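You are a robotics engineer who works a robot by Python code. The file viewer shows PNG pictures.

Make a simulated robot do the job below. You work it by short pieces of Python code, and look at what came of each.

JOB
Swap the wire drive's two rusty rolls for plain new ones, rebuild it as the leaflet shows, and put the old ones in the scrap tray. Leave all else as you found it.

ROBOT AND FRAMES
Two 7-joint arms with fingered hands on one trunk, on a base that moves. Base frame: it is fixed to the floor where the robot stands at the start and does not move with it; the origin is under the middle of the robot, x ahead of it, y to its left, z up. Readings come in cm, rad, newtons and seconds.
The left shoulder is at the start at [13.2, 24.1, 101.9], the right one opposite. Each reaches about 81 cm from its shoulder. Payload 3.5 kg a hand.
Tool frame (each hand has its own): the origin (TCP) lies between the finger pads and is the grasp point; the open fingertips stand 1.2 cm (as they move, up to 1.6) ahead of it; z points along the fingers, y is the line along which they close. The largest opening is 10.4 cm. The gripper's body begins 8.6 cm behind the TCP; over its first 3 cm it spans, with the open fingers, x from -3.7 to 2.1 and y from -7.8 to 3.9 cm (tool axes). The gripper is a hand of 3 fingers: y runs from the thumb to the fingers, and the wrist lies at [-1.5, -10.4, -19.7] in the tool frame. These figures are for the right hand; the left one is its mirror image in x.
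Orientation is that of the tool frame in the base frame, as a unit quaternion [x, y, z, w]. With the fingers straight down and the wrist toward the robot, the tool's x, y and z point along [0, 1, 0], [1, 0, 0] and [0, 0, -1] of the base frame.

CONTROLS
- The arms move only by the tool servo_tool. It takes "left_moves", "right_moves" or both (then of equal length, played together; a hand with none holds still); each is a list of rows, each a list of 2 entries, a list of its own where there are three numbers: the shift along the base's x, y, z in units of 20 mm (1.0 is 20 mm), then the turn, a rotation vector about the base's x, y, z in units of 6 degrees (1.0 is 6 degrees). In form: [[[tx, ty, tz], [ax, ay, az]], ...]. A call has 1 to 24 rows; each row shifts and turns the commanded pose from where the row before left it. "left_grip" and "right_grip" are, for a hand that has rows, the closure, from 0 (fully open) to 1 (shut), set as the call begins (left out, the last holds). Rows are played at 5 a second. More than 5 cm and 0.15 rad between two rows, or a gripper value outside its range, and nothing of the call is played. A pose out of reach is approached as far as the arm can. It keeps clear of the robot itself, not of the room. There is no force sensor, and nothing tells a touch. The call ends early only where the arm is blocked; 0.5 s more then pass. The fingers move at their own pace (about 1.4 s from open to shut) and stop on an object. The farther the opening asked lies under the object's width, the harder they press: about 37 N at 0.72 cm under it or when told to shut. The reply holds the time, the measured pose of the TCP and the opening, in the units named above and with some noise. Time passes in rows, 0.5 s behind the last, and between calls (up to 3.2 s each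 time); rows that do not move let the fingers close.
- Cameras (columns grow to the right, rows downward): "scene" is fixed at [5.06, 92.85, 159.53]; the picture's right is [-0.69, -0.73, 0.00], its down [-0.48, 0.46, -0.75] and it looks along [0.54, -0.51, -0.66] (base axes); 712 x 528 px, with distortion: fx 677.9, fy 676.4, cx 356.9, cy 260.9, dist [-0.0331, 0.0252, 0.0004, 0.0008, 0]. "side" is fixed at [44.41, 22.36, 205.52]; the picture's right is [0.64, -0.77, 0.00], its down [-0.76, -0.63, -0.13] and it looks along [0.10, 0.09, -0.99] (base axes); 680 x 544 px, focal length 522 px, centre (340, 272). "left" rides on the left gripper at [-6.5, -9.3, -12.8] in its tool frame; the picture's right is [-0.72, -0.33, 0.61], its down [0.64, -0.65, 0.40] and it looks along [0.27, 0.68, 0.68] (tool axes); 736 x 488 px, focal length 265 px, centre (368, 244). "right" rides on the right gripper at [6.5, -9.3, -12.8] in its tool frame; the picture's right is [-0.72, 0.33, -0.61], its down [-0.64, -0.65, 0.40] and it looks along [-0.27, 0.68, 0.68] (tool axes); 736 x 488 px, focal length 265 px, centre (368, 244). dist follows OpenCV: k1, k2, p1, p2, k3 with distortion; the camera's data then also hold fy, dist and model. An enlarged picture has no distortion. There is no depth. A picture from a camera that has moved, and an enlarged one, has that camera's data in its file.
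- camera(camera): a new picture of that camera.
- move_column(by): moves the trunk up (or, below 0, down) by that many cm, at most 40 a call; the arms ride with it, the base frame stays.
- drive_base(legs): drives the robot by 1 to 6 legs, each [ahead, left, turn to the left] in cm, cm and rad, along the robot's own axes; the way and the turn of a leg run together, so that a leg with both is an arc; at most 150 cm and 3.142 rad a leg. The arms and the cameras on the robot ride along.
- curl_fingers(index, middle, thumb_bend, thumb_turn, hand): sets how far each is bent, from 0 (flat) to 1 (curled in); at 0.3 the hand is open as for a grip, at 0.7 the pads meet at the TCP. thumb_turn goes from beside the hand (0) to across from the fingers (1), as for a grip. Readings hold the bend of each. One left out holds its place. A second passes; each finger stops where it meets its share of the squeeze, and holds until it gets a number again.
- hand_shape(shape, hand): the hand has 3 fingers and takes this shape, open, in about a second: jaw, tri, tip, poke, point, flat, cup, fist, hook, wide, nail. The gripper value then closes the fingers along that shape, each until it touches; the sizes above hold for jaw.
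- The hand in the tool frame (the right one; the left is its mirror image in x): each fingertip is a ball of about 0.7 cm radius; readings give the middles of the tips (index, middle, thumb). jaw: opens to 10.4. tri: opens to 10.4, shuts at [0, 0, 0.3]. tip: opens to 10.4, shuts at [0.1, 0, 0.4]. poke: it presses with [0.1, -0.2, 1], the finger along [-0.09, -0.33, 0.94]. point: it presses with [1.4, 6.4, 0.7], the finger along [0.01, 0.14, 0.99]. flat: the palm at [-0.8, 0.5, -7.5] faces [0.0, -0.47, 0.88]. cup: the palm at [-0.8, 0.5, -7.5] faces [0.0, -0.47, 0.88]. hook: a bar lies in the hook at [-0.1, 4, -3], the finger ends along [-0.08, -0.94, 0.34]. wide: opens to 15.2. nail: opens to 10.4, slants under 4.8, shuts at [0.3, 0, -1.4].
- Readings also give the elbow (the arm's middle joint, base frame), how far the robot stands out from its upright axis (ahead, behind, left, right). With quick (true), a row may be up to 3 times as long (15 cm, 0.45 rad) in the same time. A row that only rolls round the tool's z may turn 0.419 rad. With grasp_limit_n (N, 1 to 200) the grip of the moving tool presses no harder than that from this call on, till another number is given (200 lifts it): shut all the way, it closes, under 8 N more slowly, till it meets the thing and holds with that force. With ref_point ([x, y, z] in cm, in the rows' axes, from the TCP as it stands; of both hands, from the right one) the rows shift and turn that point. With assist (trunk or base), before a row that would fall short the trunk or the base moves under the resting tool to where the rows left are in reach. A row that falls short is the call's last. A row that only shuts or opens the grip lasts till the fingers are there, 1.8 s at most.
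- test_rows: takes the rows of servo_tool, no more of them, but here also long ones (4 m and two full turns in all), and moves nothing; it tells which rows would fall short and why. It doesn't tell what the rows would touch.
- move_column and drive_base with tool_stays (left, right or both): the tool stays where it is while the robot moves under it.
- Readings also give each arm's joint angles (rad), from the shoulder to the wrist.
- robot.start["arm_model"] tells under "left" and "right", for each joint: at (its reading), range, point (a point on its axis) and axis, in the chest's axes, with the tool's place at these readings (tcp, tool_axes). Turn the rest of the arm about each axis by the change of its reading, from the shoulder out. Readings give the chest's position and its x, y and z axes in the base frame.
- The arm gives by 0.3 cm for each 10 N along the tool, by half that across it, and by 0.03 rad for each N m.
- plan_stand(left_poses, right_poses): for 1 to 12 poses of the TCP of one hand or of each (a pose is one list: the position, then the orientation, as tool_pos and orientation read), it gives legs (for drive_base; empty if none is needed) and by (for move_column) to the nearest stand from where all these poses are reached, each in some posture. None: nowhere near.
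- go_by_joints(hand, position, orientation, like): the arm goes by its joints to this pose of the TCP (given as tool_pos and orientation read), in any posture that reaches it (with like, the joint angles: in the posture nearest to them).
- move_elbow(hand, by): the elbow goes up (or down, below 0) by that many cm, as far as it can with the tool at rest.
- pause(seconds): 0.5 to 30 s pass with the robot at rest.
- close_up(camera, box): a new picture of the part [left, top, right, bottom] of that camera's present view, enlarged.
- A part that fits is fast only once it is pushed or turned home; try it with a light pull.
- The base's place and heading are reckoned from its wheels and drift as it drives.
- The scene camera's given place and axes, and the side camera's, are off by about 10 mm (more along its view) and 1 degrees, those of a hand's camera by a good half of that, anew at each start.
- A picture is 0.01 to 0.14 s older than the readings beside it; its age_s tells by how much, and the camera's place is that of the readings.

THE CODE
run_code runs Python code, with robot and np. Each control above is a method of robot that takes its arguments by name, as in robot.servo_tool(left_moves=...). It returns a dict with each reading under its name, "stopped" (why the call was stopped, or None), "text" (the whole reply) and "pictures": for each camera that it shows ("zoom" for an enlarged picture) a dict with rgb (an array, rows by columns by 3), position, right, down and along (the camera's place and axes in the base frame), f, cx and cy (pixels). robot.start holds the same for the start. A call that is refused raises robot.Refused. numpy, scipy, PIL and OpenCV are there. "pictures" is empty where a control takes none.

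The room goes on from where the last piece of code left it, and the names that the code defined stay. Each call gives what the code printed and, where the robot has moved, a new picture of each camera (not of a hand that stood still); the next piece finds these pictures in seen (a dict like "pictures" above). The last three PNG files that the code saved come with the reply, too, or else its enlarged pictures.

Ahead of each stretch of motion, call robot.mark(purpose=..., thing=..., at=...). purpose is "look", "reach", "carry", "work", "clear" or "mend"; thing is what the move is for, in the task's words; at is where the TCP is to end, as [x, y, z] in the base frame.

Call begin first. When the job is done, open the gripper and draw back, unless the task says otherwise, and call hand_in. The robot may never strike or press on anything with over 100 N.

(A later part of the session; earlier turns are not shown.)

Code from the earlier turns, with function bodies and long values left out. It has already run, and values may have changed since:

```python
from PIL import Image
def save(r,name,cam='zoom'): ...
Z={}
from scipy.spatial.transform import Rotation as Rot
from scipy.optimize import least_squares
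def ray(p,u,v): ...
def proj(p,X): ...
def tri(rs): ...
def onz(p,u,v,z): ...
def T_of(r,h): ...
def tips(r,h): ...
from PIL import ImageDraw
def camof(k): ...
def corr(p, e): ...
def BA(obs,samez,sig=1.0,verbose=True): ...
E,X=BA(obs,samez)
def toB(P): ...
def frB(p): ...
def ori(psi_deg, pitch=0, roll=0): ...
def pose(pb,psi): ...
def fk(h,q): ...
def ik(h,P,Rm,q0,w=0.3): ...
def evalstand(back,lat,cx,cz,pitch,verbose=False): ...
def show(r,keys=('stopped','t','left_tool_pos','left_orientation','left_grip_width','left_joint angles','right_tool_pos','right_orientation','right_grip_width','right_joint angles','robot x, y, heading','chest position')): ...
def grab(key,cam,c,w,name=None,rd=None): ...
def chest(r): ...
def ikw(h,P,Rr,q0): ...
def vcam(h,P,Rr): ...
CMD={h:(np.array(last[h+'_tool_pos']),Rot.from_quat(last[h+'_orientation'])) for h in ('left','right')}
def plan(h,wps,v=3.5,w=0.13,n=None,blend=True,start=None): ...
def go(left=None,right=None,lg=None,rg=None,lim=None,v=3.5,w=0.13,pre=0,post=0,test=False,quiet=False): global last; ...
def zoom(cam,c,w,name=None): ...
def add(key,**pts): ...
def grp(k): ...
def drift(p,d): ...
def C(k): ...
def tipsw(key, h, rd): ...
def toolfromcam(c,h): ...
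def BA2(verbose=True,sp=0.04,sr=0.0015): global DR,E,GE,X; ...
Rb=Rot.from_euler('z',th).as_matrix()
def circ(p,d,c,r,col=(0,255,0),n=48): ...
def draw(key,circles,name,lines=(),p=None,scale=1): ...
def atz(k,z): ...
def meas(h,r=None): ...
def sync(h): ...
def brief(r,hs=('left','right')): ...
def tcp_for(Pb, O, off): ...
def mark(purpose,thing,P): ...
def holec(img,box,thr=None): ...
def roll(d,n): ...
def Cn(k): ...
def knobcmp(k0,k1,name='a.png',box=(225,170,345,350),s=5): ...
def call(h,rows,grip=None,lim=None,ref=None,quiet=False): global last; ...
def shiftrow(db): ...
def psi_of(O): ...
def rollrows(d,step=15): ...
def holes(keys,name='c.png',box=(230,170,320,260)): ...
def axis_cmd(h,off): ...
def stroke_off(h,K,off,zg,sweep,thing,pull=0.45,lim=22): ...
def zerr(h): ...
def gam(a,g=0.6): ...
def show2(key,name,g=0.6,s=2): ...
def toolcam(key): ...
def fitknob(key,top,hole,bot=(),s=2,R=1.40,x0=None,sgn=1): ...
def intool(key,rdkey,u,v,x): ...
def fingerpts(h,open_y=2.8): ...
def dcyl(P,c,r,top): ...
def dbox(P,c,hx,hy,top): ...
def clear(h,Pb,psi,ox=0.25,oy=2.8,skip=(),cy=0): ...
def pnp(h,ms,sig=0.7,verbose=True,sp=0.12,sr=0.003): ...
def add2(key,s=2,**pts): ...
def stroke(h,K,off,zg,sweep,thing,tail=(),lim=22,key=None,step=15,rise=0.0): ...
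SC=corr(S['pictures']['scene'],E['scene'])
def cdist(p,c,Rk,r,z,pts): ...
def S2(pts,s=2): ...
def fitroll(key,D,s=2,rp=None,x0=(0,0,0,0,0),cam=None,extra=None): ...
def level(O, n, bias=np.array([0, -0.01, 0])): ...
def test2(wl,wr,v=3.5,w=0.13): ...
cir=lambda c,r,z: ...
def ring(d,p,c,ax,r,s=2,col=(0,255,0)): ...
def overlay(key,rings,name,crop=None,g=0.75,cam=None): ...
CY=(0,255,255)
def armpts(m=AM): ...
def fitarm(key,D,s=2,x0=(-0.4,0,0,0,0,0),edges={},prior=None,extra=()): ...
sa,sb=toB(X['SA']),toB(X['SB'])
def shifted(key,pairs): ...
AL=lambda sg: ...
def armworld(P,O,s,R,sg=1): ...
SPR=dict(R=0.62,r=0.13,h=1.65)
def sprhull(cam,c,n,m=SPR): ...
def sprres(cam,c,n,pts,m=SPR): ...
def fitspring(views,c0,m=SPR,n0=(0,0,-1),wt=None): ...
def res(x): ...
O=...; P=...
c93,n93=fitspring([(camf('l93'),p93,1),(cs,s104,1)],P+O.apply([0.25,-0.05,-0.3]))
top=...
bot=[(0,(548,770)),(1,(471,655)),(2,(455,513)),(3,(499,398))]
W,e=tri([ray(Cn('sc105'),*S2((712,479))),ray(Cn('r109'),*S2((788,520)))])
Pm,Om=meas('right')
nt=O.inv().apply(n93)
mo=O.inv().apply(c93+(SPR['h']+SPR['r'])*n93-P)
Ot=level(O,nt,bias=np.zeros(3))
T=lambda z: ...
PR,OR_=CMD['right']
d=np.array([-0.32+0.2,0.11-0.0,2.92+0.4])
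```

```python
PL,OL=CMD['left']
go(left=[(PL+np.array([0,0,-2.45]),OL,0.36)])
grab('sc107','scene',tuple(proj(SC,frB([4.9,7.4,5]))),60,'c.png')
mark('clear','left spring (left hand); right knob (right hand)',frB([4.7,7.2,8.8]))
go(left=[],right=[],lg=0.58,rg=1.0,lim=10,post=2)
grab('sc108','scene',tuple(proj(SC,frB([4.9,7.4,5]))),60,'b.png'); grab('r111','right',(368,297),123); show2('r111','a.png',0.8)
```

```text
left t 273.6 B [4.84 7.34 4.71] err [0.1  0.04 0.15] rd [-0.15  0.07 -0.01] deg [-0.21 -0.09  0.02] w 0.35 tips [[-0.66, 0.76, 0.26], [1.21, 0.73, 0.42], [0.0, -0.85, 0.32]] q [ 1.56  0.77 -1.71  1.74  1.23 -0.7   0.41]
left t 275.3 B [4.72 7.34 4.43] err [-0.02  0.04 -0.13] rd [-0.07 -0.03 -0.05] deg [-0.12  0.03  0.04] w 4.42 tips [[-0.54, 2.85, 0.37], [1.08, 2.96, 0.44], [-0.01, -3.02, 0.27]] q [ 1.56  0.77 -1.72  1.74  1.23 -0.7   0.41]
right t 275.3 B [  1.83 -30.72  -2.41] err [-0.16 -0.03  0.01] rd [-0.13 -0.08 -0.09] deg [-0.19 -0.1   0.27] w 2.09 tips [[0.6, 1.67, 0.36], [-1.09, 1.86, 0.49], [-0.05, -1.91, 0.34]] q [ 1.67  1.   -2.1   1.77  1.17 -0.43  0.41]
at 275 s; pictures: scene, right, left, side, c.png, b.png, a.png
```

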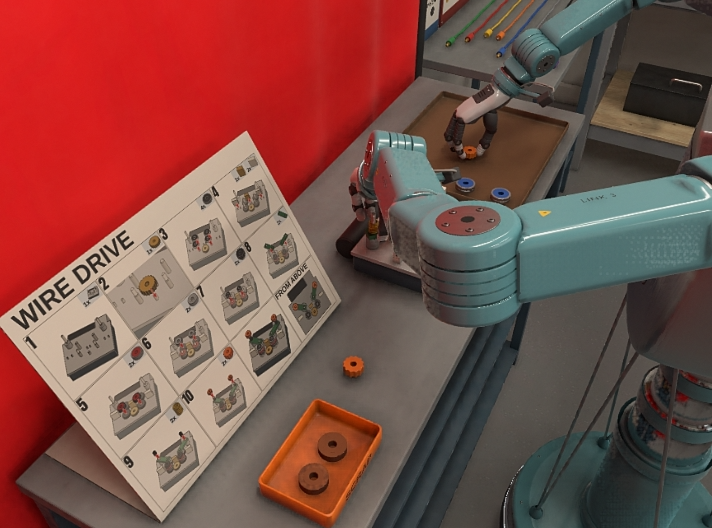

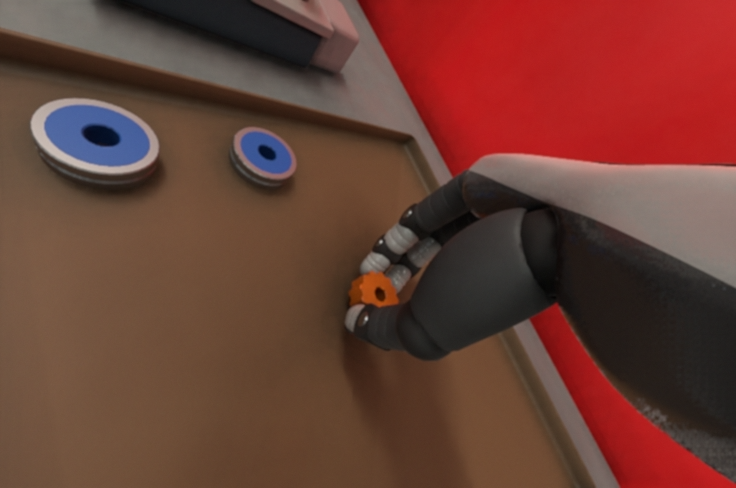

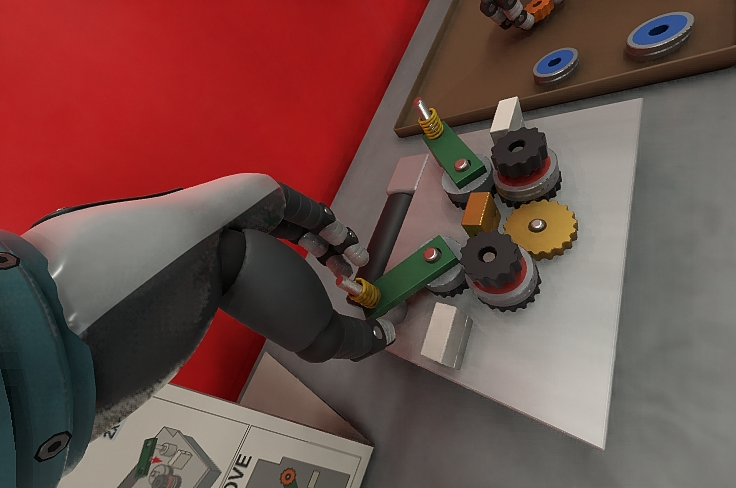

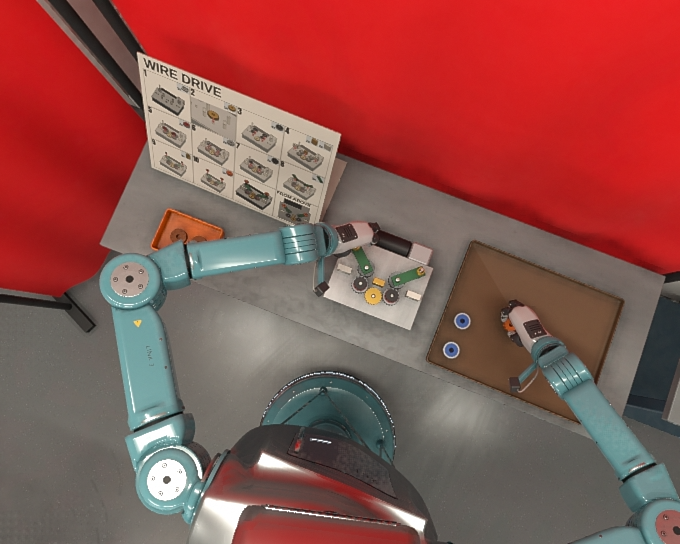

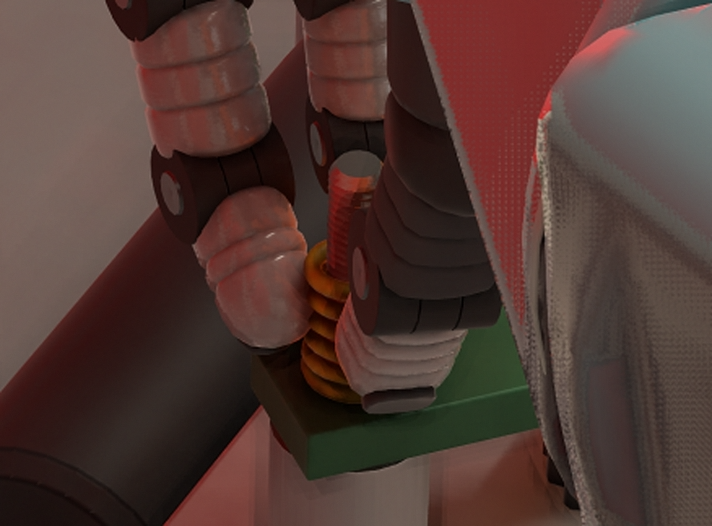

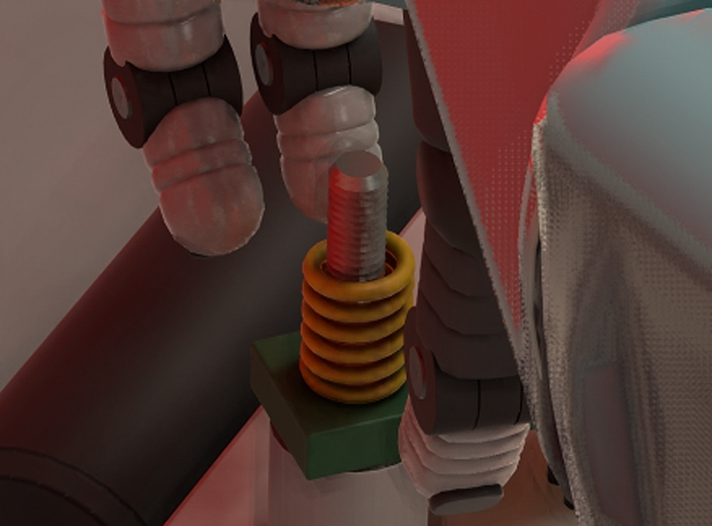

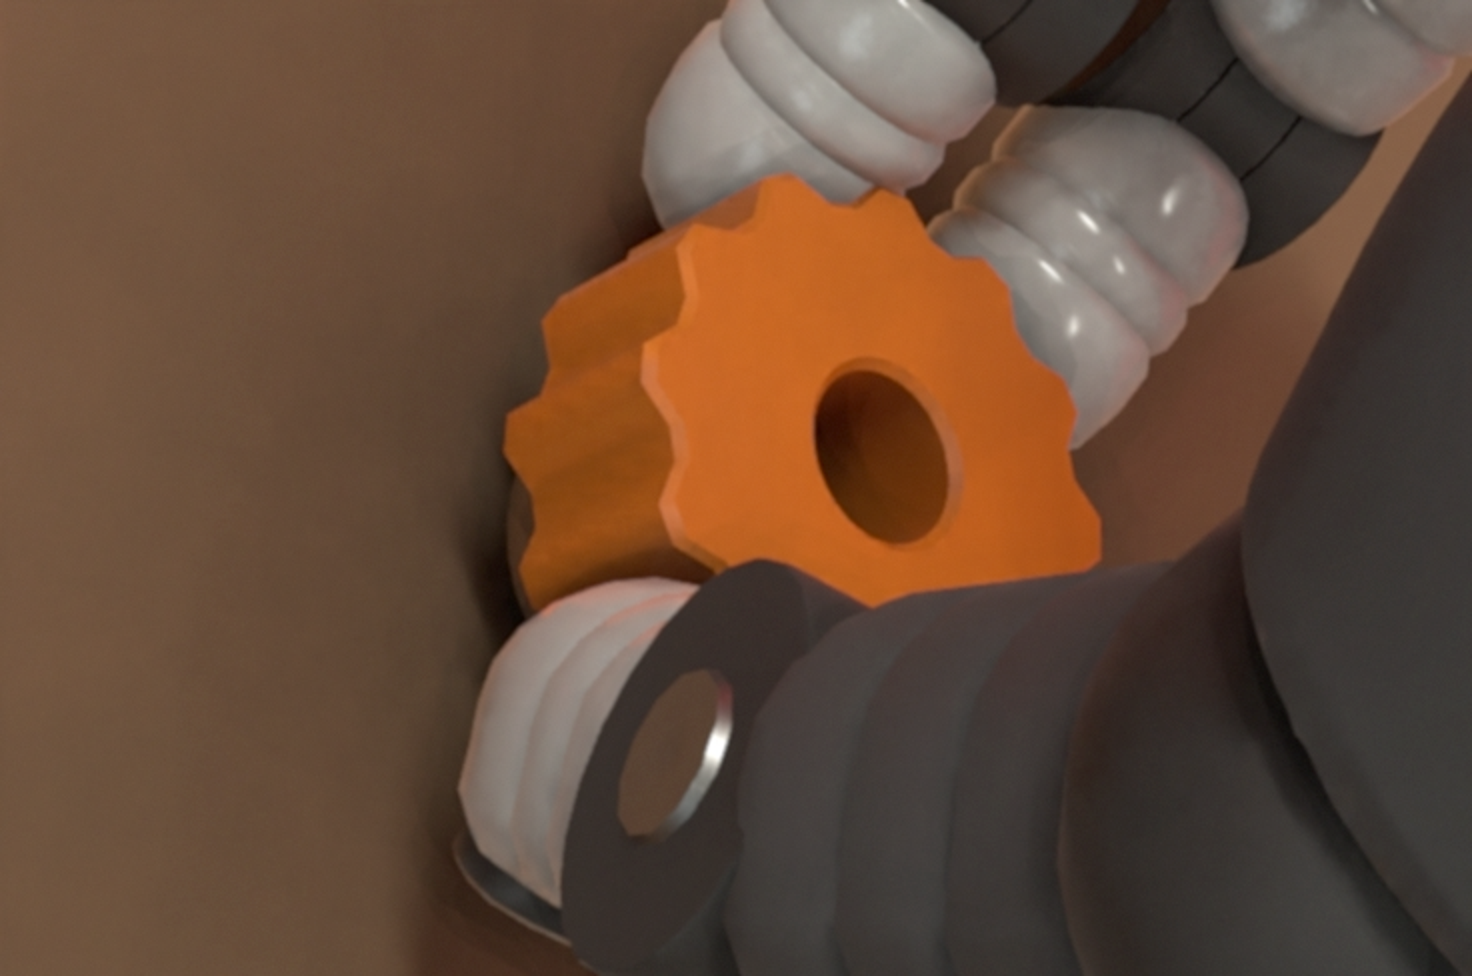

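```python
PL,OL=CMD['left']; PR,OR_=CMD['right']
offKL=np.array([0.2,0.03,0]); hovKL=tcp_for([-2.83,28.83,0.6],ori(-15),offKL)
wl=[(PL+np.array([0,0,1.5]),OL,1.0),(PL+np.array([0,0,4.2]),ori(-41),1.8),(frB([3,12,8.8]),ori(-38),2.8),(frB([-2.2,26,5.4]),ori(-19),3.2),(hovKL+np.array([0,0,1.6]),ori(-15),2.4),(hovKL,ori(-15),1.4)]
offB=np.array([-0.25,0.05,1.55]); hov=tcp_for([sb[0],sb[1],7.3],ori(120),offB)
wr=[(PR+np.array([0,0,1.2]),OR_,0.6),(PR+np.array([0,0,4.5]),ori(40),1.6),(frB([2.8,-25,7]),ori(62),2.4),(frB([4.6,-11,9.6]),ori(108),2.4),(hov+np.array([0,0,0.6]),ori(120),1.6),(hov,ori(120),0.6)]
test2(wl,wr,w=0.14)
```

```text
13 17 every row is in reach
left fingertips at the last pose, as now bent (base frame): [[52.0, 49.2, 89.6], [52.1, 50.9, 89.6], [46.2, 49.5, 89.7]]
right fingertips at the last pose, as now bent (base frame): [[65.9, 18.0, 98.0], [66.9, 19.3, 98.0], [68.8, 16.2, 98.1]]
at 275 s; pictures: scene, side
```

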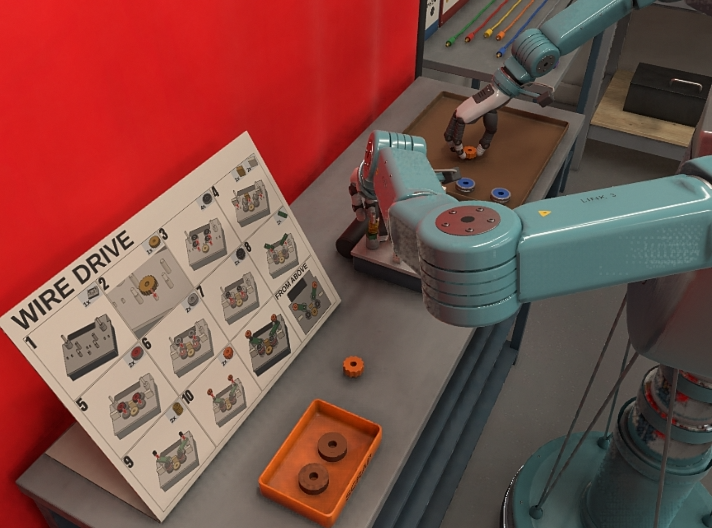

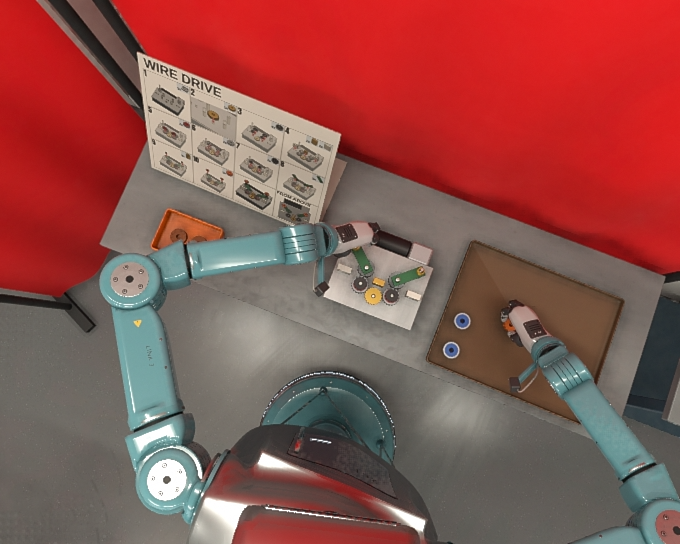

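```python
mark('carry','right orange knob',tcp_for([sb[0],sb[1],5.5],ori(120),offB))
go(left=wl,right=wr,w=0.14)
grab('r112','right',(368,297),123); show2('r112','a.png',0.8); grab('sc109','scene',tuple(proj(SC,frB([4.9,-7.4,7]))),60); show2('sc109','c.png',0.7)
```

```text
left t 279.1 B [-2.84 28.63  0.64] err [ 0.07 -0.02  0.04] rd [-0.11  0.04  0.02] deg [ 0.07 -0.31 -0.03] w 4.46 tips [[-0.53, 2.9, 0.38], [1.08, 2.96, 0.44], [-0.01, -3.02, 0.27]] q [ 1.49  1.36 -1.81  2.02  0.88 -0.65  0.74]
right t 279.1 B [ 4.56 -7.68  8.79] err [-0.18 -0.12 -0.06] rd [-0.21 -0.12  0.03] deg [ 0.04 -0.28  0.18] w 1.94 tips [[0.6, 1.67, 0.36], [-1.08, 1.63, 0.36], [0.0, -1.86, 0.27]] q [ 1.62  0.13 -1.64  0.78  2.23 -1.42 -1.53]
at 279 s; pictures: scene, right, left, side, a.png, c.png
```

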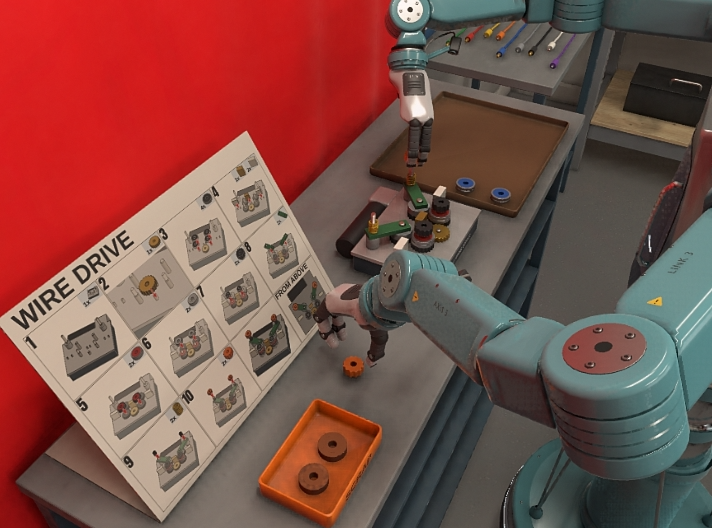

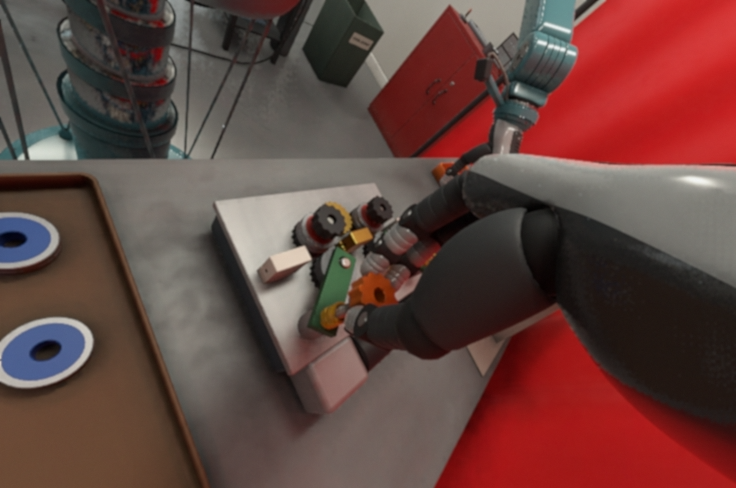

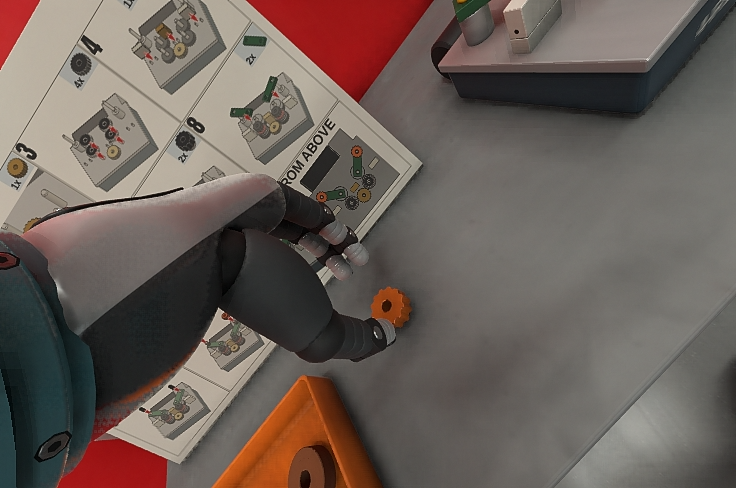

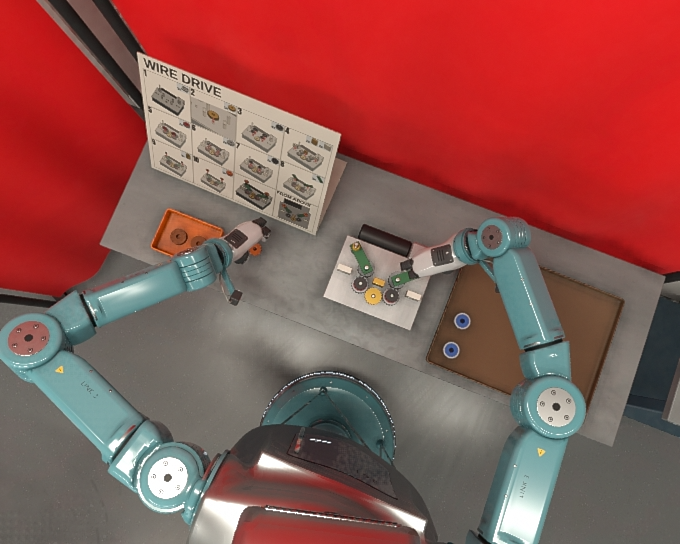

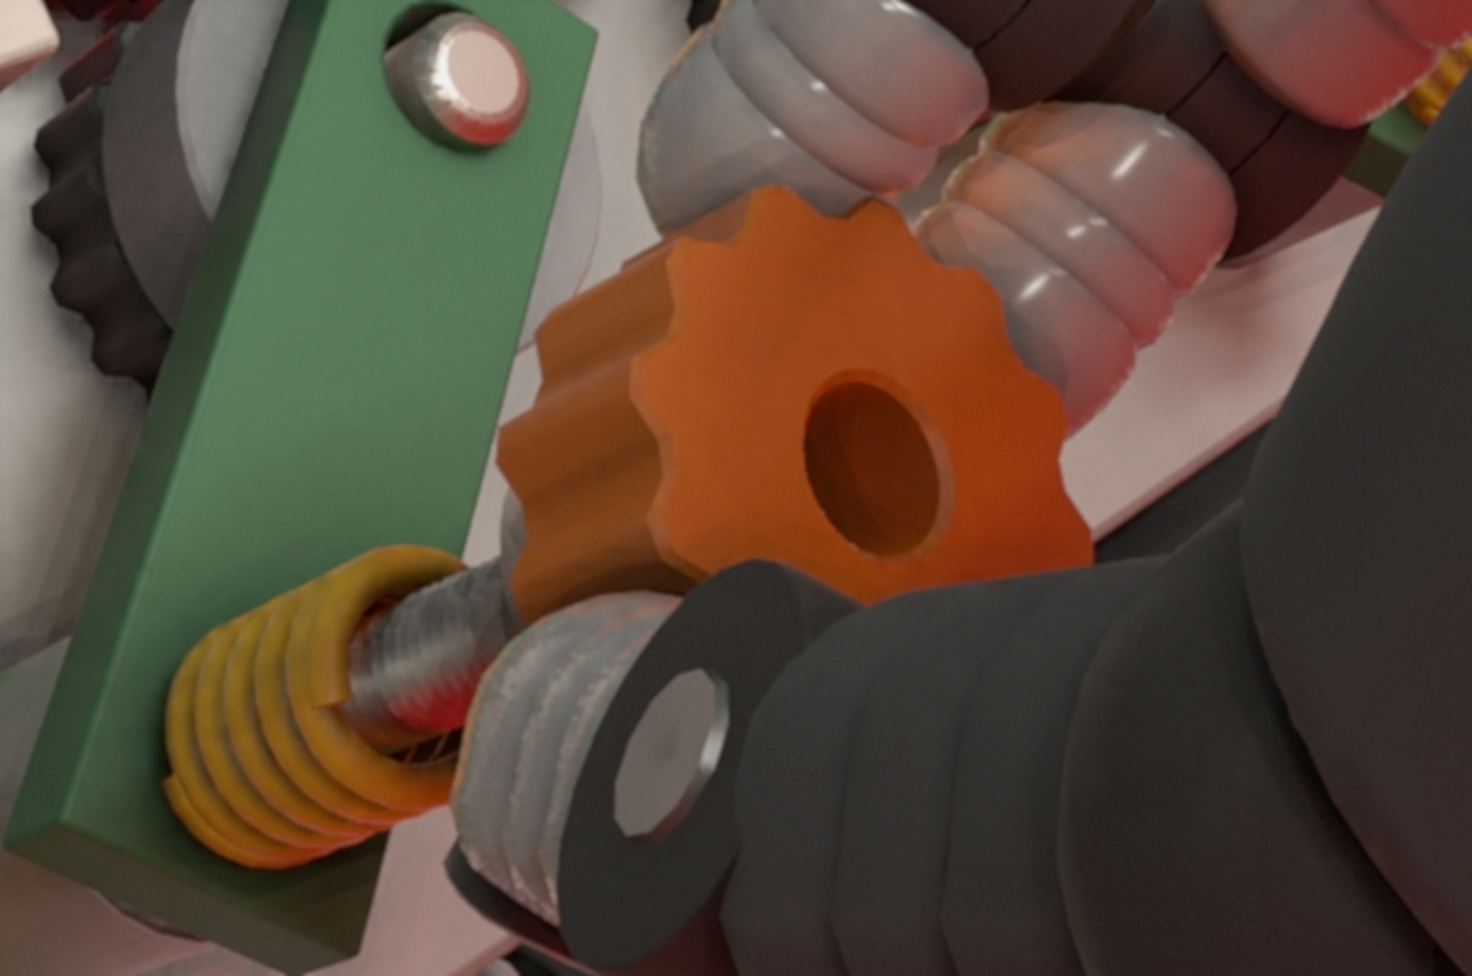

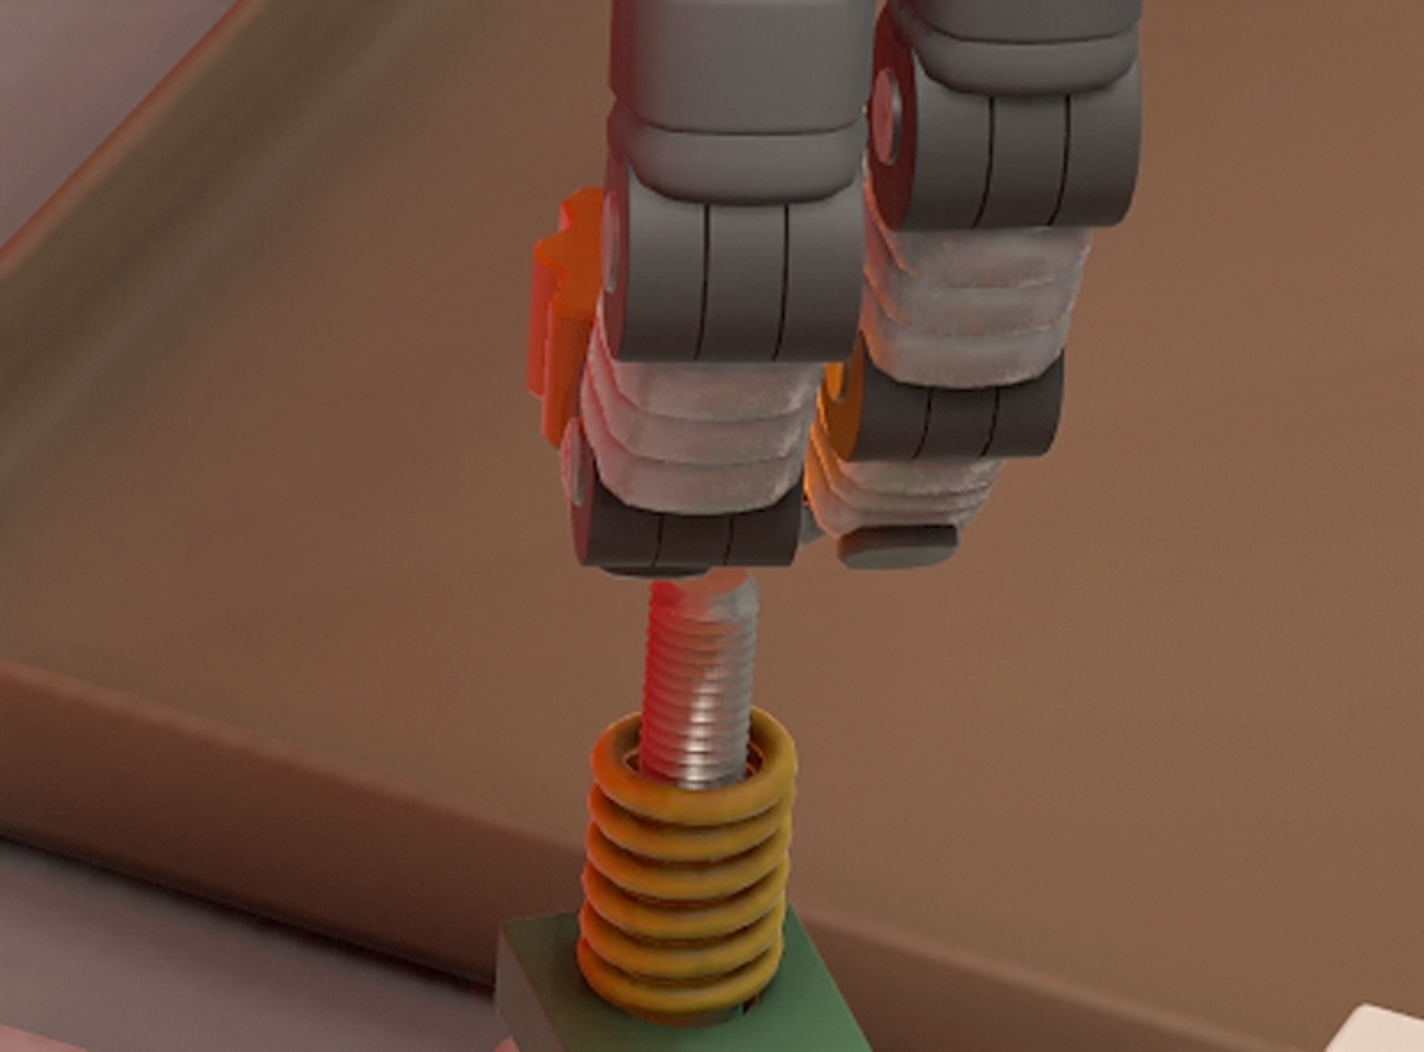

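```python
KM=dict(Rt=1.43,Rb=1.46,h=1.17)
def kpts(c,Rk,ph,idx,r,z): return np.array([c+Rk.apply([r*np.cos(ph+i*np.pi/6),r*np.sin(ph+i*np.pi/6),z]) for i in idx]).reshape(-1,3)
def kres(cam,c,Rk,ph,D,m=KM,s=2):
    r=[]
    for nm,rr,z in (('top',m['Rt'],0),('bot',m['Rb'],m['h'])):
        if D.get(nm): r+=list((proj(cam,kpts(c,Rk,ph,[i for i,_ in D[nm]],rr,z)).T-S2([u for _,u in D[nm]],s)).ravel())
    if 'hole' in D: r+=list(proj(cam,c)-S2(D['hole'],s))
    return r
K109=dict(top=top,bot=bot,hole=(788,520))
K110=dict(top=list(enumerate([(745,680),(657,540),(630,381),(662,245),(750,178),(865,183),(974,258),(1056,381),(1088,523),(1066,655),(987,745),(872,752)])),bot=list(enumerate([(601,737),(513,603),(488,448),(528,318)])),hole=(872,456))
def res(x):
    m=dict(Rt=x[6],Rb=x[7],h=x[8]); Rk=Rot.from_rotvec([x[3],x[4],0])
    return np.r_[kres(toolcam('r109'),x[:3],Rk,x[5],K109,m),kres(toolcam('r110'),x[:3]-np.array([-0.12,0.11,3.32])+x[9:12],Rk,x[5],K110,m),x[9:12]/0.04]
best=min((least_squares(res,[-0.3,0.1,2.9,0,0,a,1.43,1.46,1.17,0,0,0]) for a in np.linspace(0,6,7)),key=lambda s:s.cost); x=best.x
print(x.round(3),np.sqrt(np.mean(best.fun**2)).round(2), (np.sqrt(np.diag(np.linalg.inv(best.jac.T@best.jac)))).round(3))
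grab('r113','right',(310,250),240); show2('r113','a.png',0.75)
```

```text
[-3.620e-01  1.730e-01  3.054e+00  1.200e-02  7.000e-03  1.691e+00
 -1.471e+00 -1.487e+00  1.129e+00 -2.000e-02  7.000e-03 -1.000e-03] 0.79 [0.097 0.134 0.217 0.004 0.004 0.002 0.024 0.024 0.02  0.014 0.02  0.04 ]
at 279 s; pictures: a.png
```

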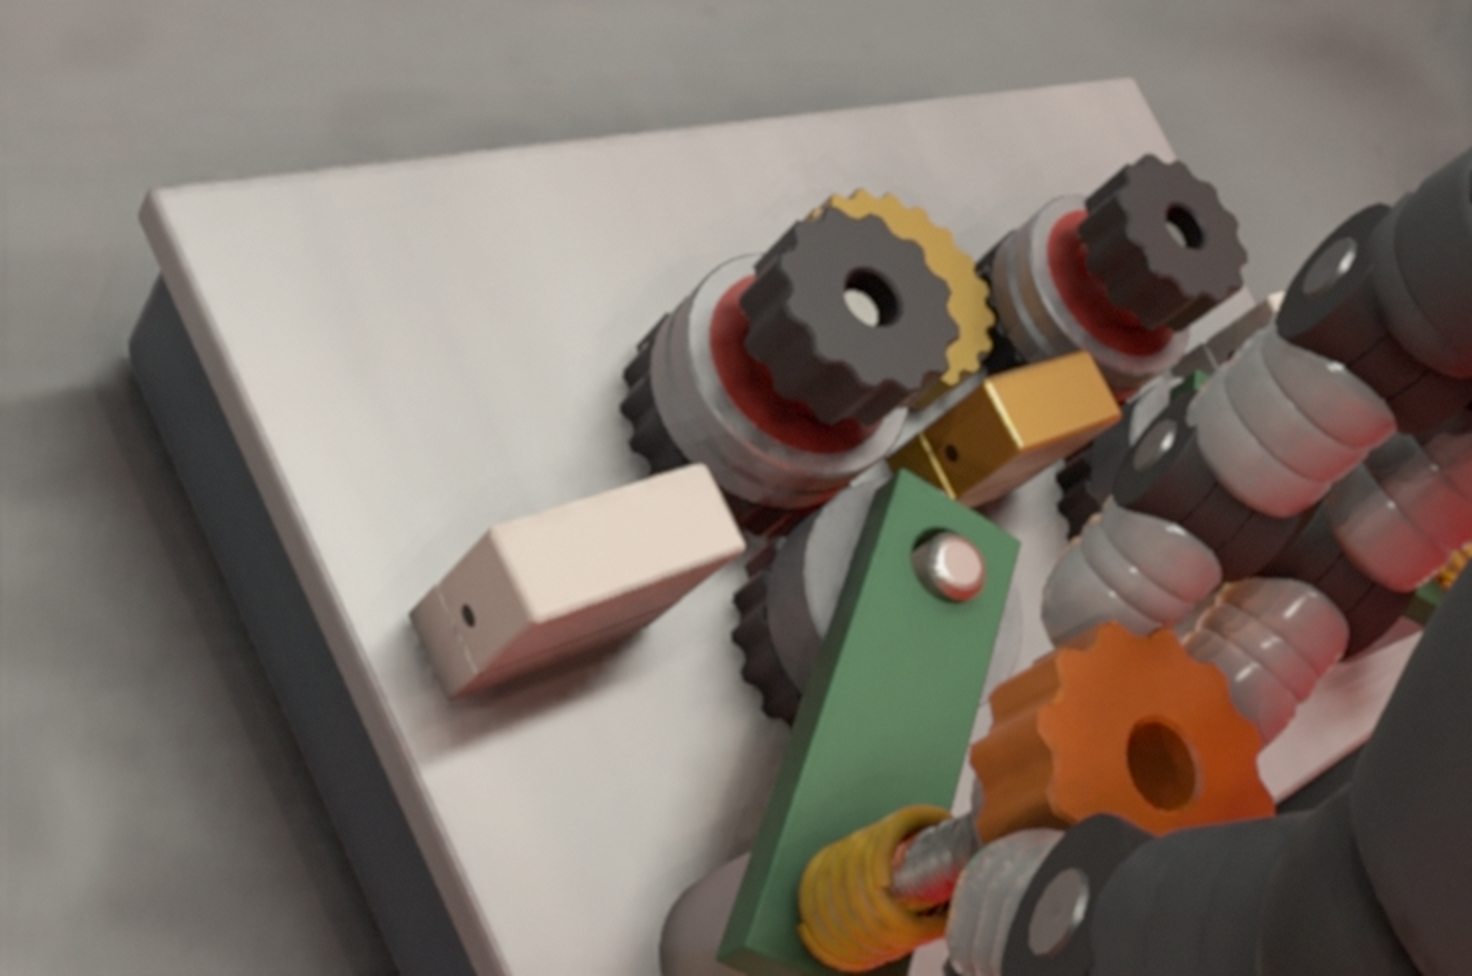

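```python
so=least_squares(lambda x:np.r_[res(x),(x[2]-2.98)/0.02],np.r_[x[:5],x[5]+np.pi,-x[6],-x[7],x[8:]]); print(so.x.round(3)); KM.update(Rt=so.x[6],Rb=so.x[7],h=so.x[8]); kb=so.x[3:5]
P,O,camf=pnp('right',[('r113','BB',(873,297),2),('r113','BA',(1184,227),2),('r112','PB',(484,72),2),('r113','C_fr',(157,190),2),('r113','C_fl',(1133,79),2)],sig=0.9)
K112=dict(top=[(1,(662,535)),(2,(640,378)),(3,(678,247)),(4,(769,187)),(5,(882,201)),(6,(986,281)),(7,(1063,408)),(8,(1091,545))],bot=[(1,(515,600)),(2,(499,445)),(3,(542,320))],hole=(879,464))
def fitk(key,D,extra=None,x0=(-0.2,0,-0.4)):
    def res(x):
        Rk=Rot.from_rotvec([x[3],x[4],0]); r=kres(toolcam(key),x[:3],Rk,x[5],D)
        if extra: r+=list(extra(x[:3],Rk,x[5]))
        return np.array(r)
    so=min((least_squares(res,[*x0,0,0,a]) for a in np.linspace(0,6,7)),key=lambda s:s.cost); x=so.x; Rk=Rot.from_rotvec([x[3],x[4],0])
    print(key,'top',x[:3].round(2),'axis',Rk.apply([0,0,1]).round(3),'phase',round(np.degrees(x[5])%360,1),'rms',np.sqrt(np.mean(so.fun**2)).round(2))
    return x[:3],Rk,x[5]
c,Rk,ph=fitk('r112',K112)
def kworld(P,O,c,Rk):
    t=P+O.apply(c); n=(O*Rk).apply([0,0,1]); print('top',toB(t).round(2),'mouth',toB(t+1.95*n).round(2),'axis',(n@Rb).round(3)); return t,n
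t,n=kworld(P,O,c,Rk)
def koverlay(key,cam,P,O,c,Rk,ph,name,K,crop=None,g=0.7):
    im=Image.fromarray(gam(Z[key]['rgb'],g)); im=im.resize((im.width*2,im.height*2),Image.BICUBIC); d=ImageDraw.Draw(im)
    for rr,z,col in ((KM['Rt'],0,(0,255,0)),(KM['Rb'],KM['h'],(0,0,255))):
        for i,q in enumerate((proj(cam,P+O.apply(kpts(c,Rk,ph,range(12),rr,z))).T+.5)*2-.5): d.ellipse([q[0]-3,q[1]-3,q[0]+3,q[1]+3],outline=col); d.text((q[0]+4,q[1]),str(i),fill=col)
    t=P+O.apply(c); n=(O*Rk).apply([0,0,1]); ring(d,cam,t+1.95*n,n,0.85); ring(d,cam,t+1.95*n,n,0.45)
    ring(d,cam,X[K],[0,0,1],0.3,col=CY); ring(d,cam,atz(K,6.45),[0,0,1],0.4,col=CY); ring(d,cam,atz(K,5.0),[0,0,1],0.4,col=CY)
    if crop: im=im.crop(crop); im=im.resize((im.width*2,im.height*2),Image.BICUBIC)
    im.save(name)
koverlay('sc109',Cn('sc109'),P,O,c,Rk,ph,'a.png','SB',(400,130,1050,830)); koverlay('r112',camf('r112'),P,O,c,Rk,ph,'b.png','SB')
```

```text
[-3.290e-01  1.280e-01  2.981e+00  1.200e-02  7.000e-03  4.833e+00
  1.464e+00  1.479e+00  1.123e+00 -1.800e-02  3.000e-03  1.000e-02]
pnp [ 4.63 -7.76  9.  ] shift [ 0.07 -0.08  0.21] [ 0.08 -0.04  0.09] sd [0.02 0.03 0.04] res [ 1.   0.1  1.5 -0.8 -0.6 -0.2 -0.7  0.7 -0.4  0.4] vs cmd [-0.11 -0.2   0.15] [ 0.12 -0.32  0.27]
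r112 top [-0.32  0.05 -0.27] axis [ 0.014 -0.024  1.   ] phase 279.7 rms 0.81
top [ 4.88 -7.56  9.27] mouth [ 4.89 -7.61  7.32] axis [ 0.006 -0.026 -1.   ]
at 279 s; pictures: a.png, b.png
```

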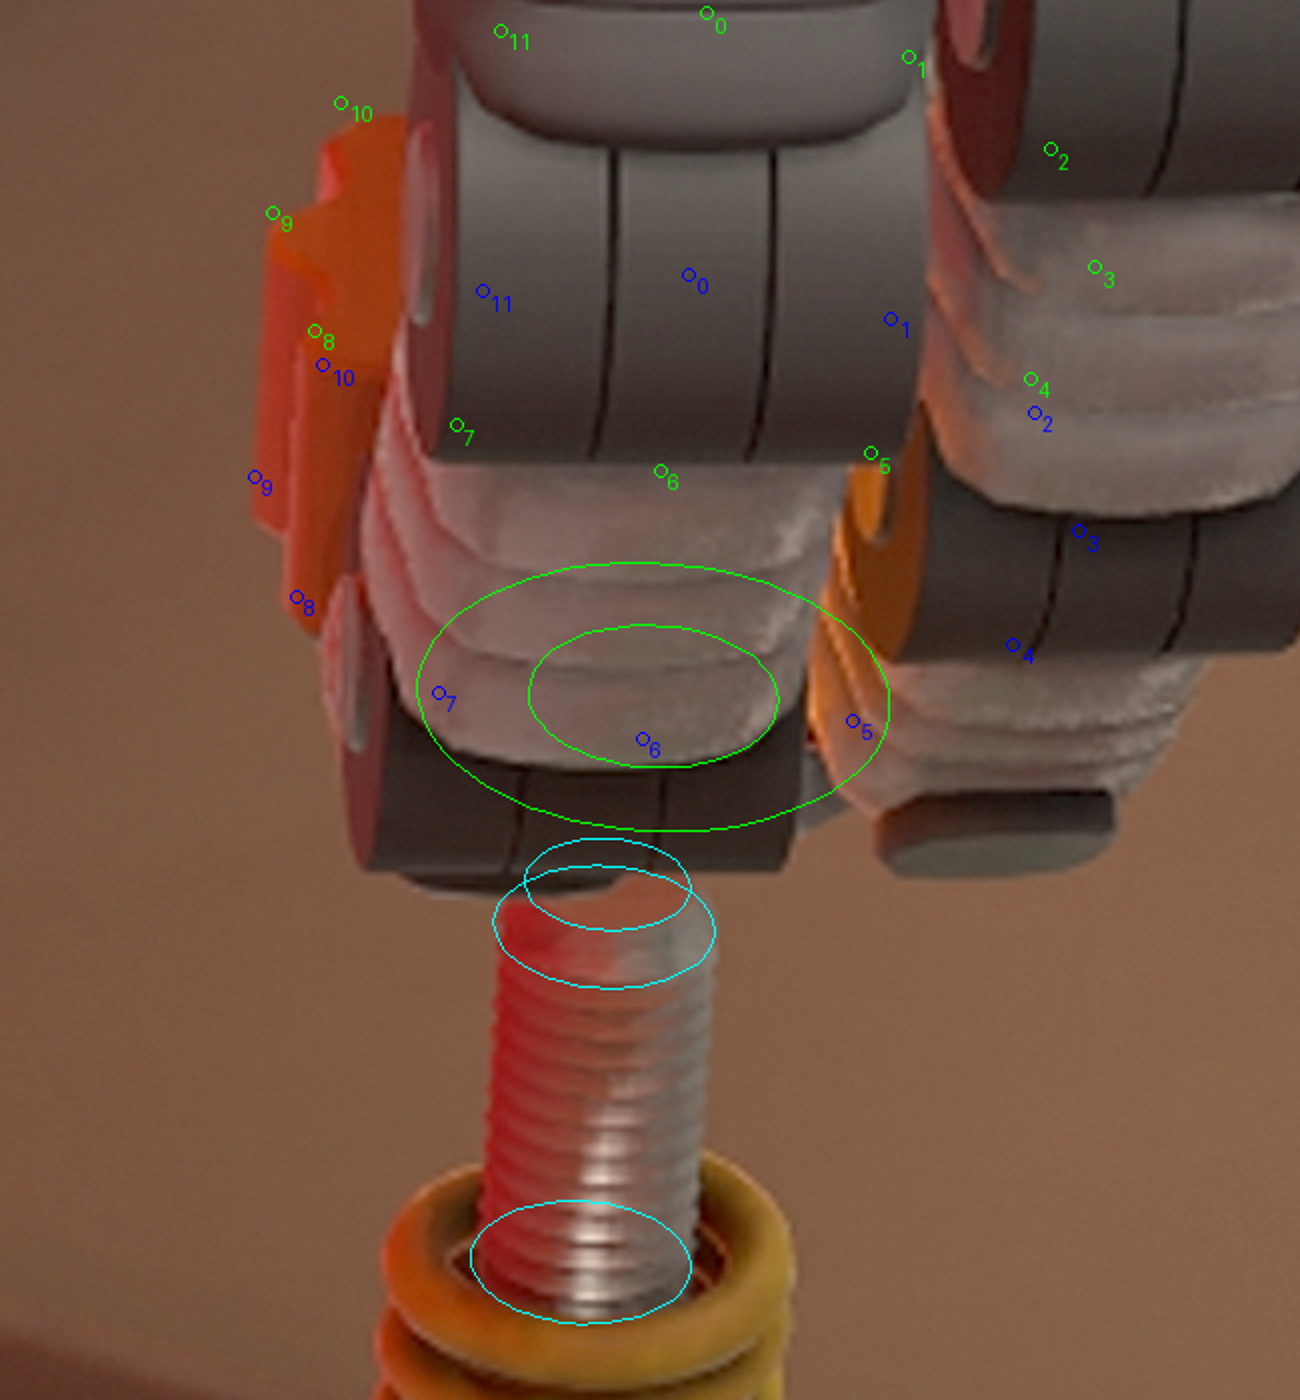

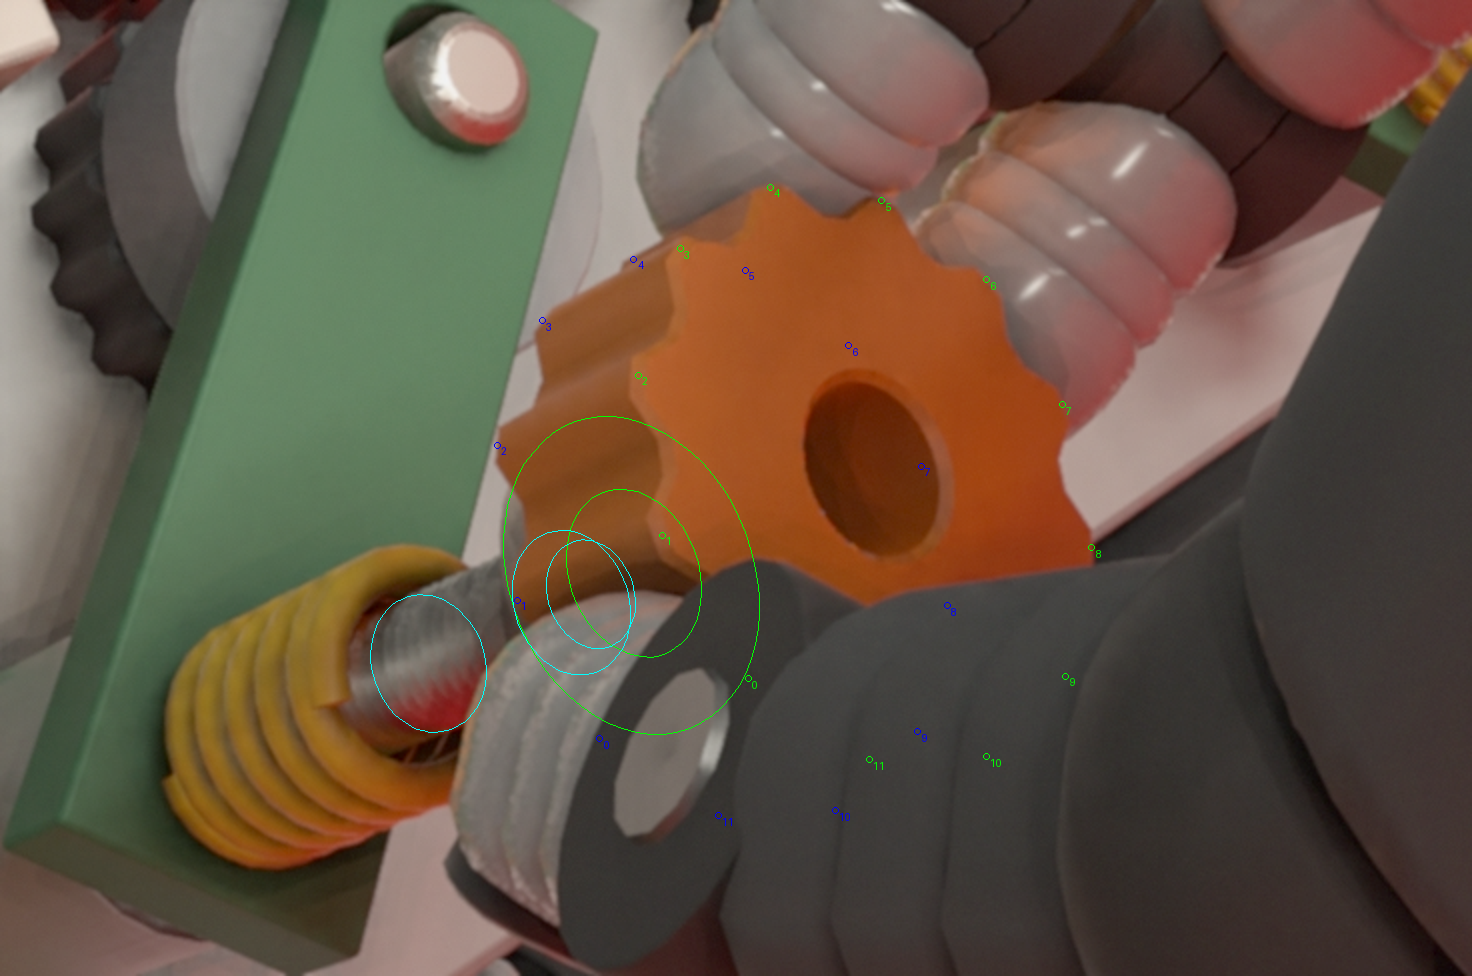

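```python
P=P+Rb@np.array([0,0.065,-0.075]); CMD['right']=(P,O)
nt=Rk.apply([0,0,1]); nt=nt-np.array([0.005,-0.009,0]); nt/=np.linalg.norm(nt); mo=c+1.95*nt
Ot=level(O,nt,bias=np.zeros(3)); T=lambda z: tcp_for([4.925,-7.39,z],Ot,mo); offKB=c.copy()
go(right=[(T(6.85),Ot,0.15),(T(6.0),Ot,0.22)],w=0.03)
grab('r114','right',(368,297),123); show2('r114','a.png',0.7); grab('sc110','scene',tuple(proj(SC,frB([4.9,-7.4,7]))),60); show2('sc110','c.png',0.7); print(zerr('right'))
```

```text
right t 280.9 B [ 4.74 -7.51  7.46] err [ 0.07  0.08 -0.22] rd [-0.08  0.04  0.01] deg [-0.41  0.05 -0.04] w 1.72 tips [[0.61, 1.19, 0.38], [-1.09, 1.57, 0.33], [-0.04, -1.58, 0.18]] q [ 1.59  0.12 -1.63  0.74  2.23 -1.42 -1.56]
-0.10325558219427933
at 281 s; pictures: scene, right, side, a.png, c.png
```

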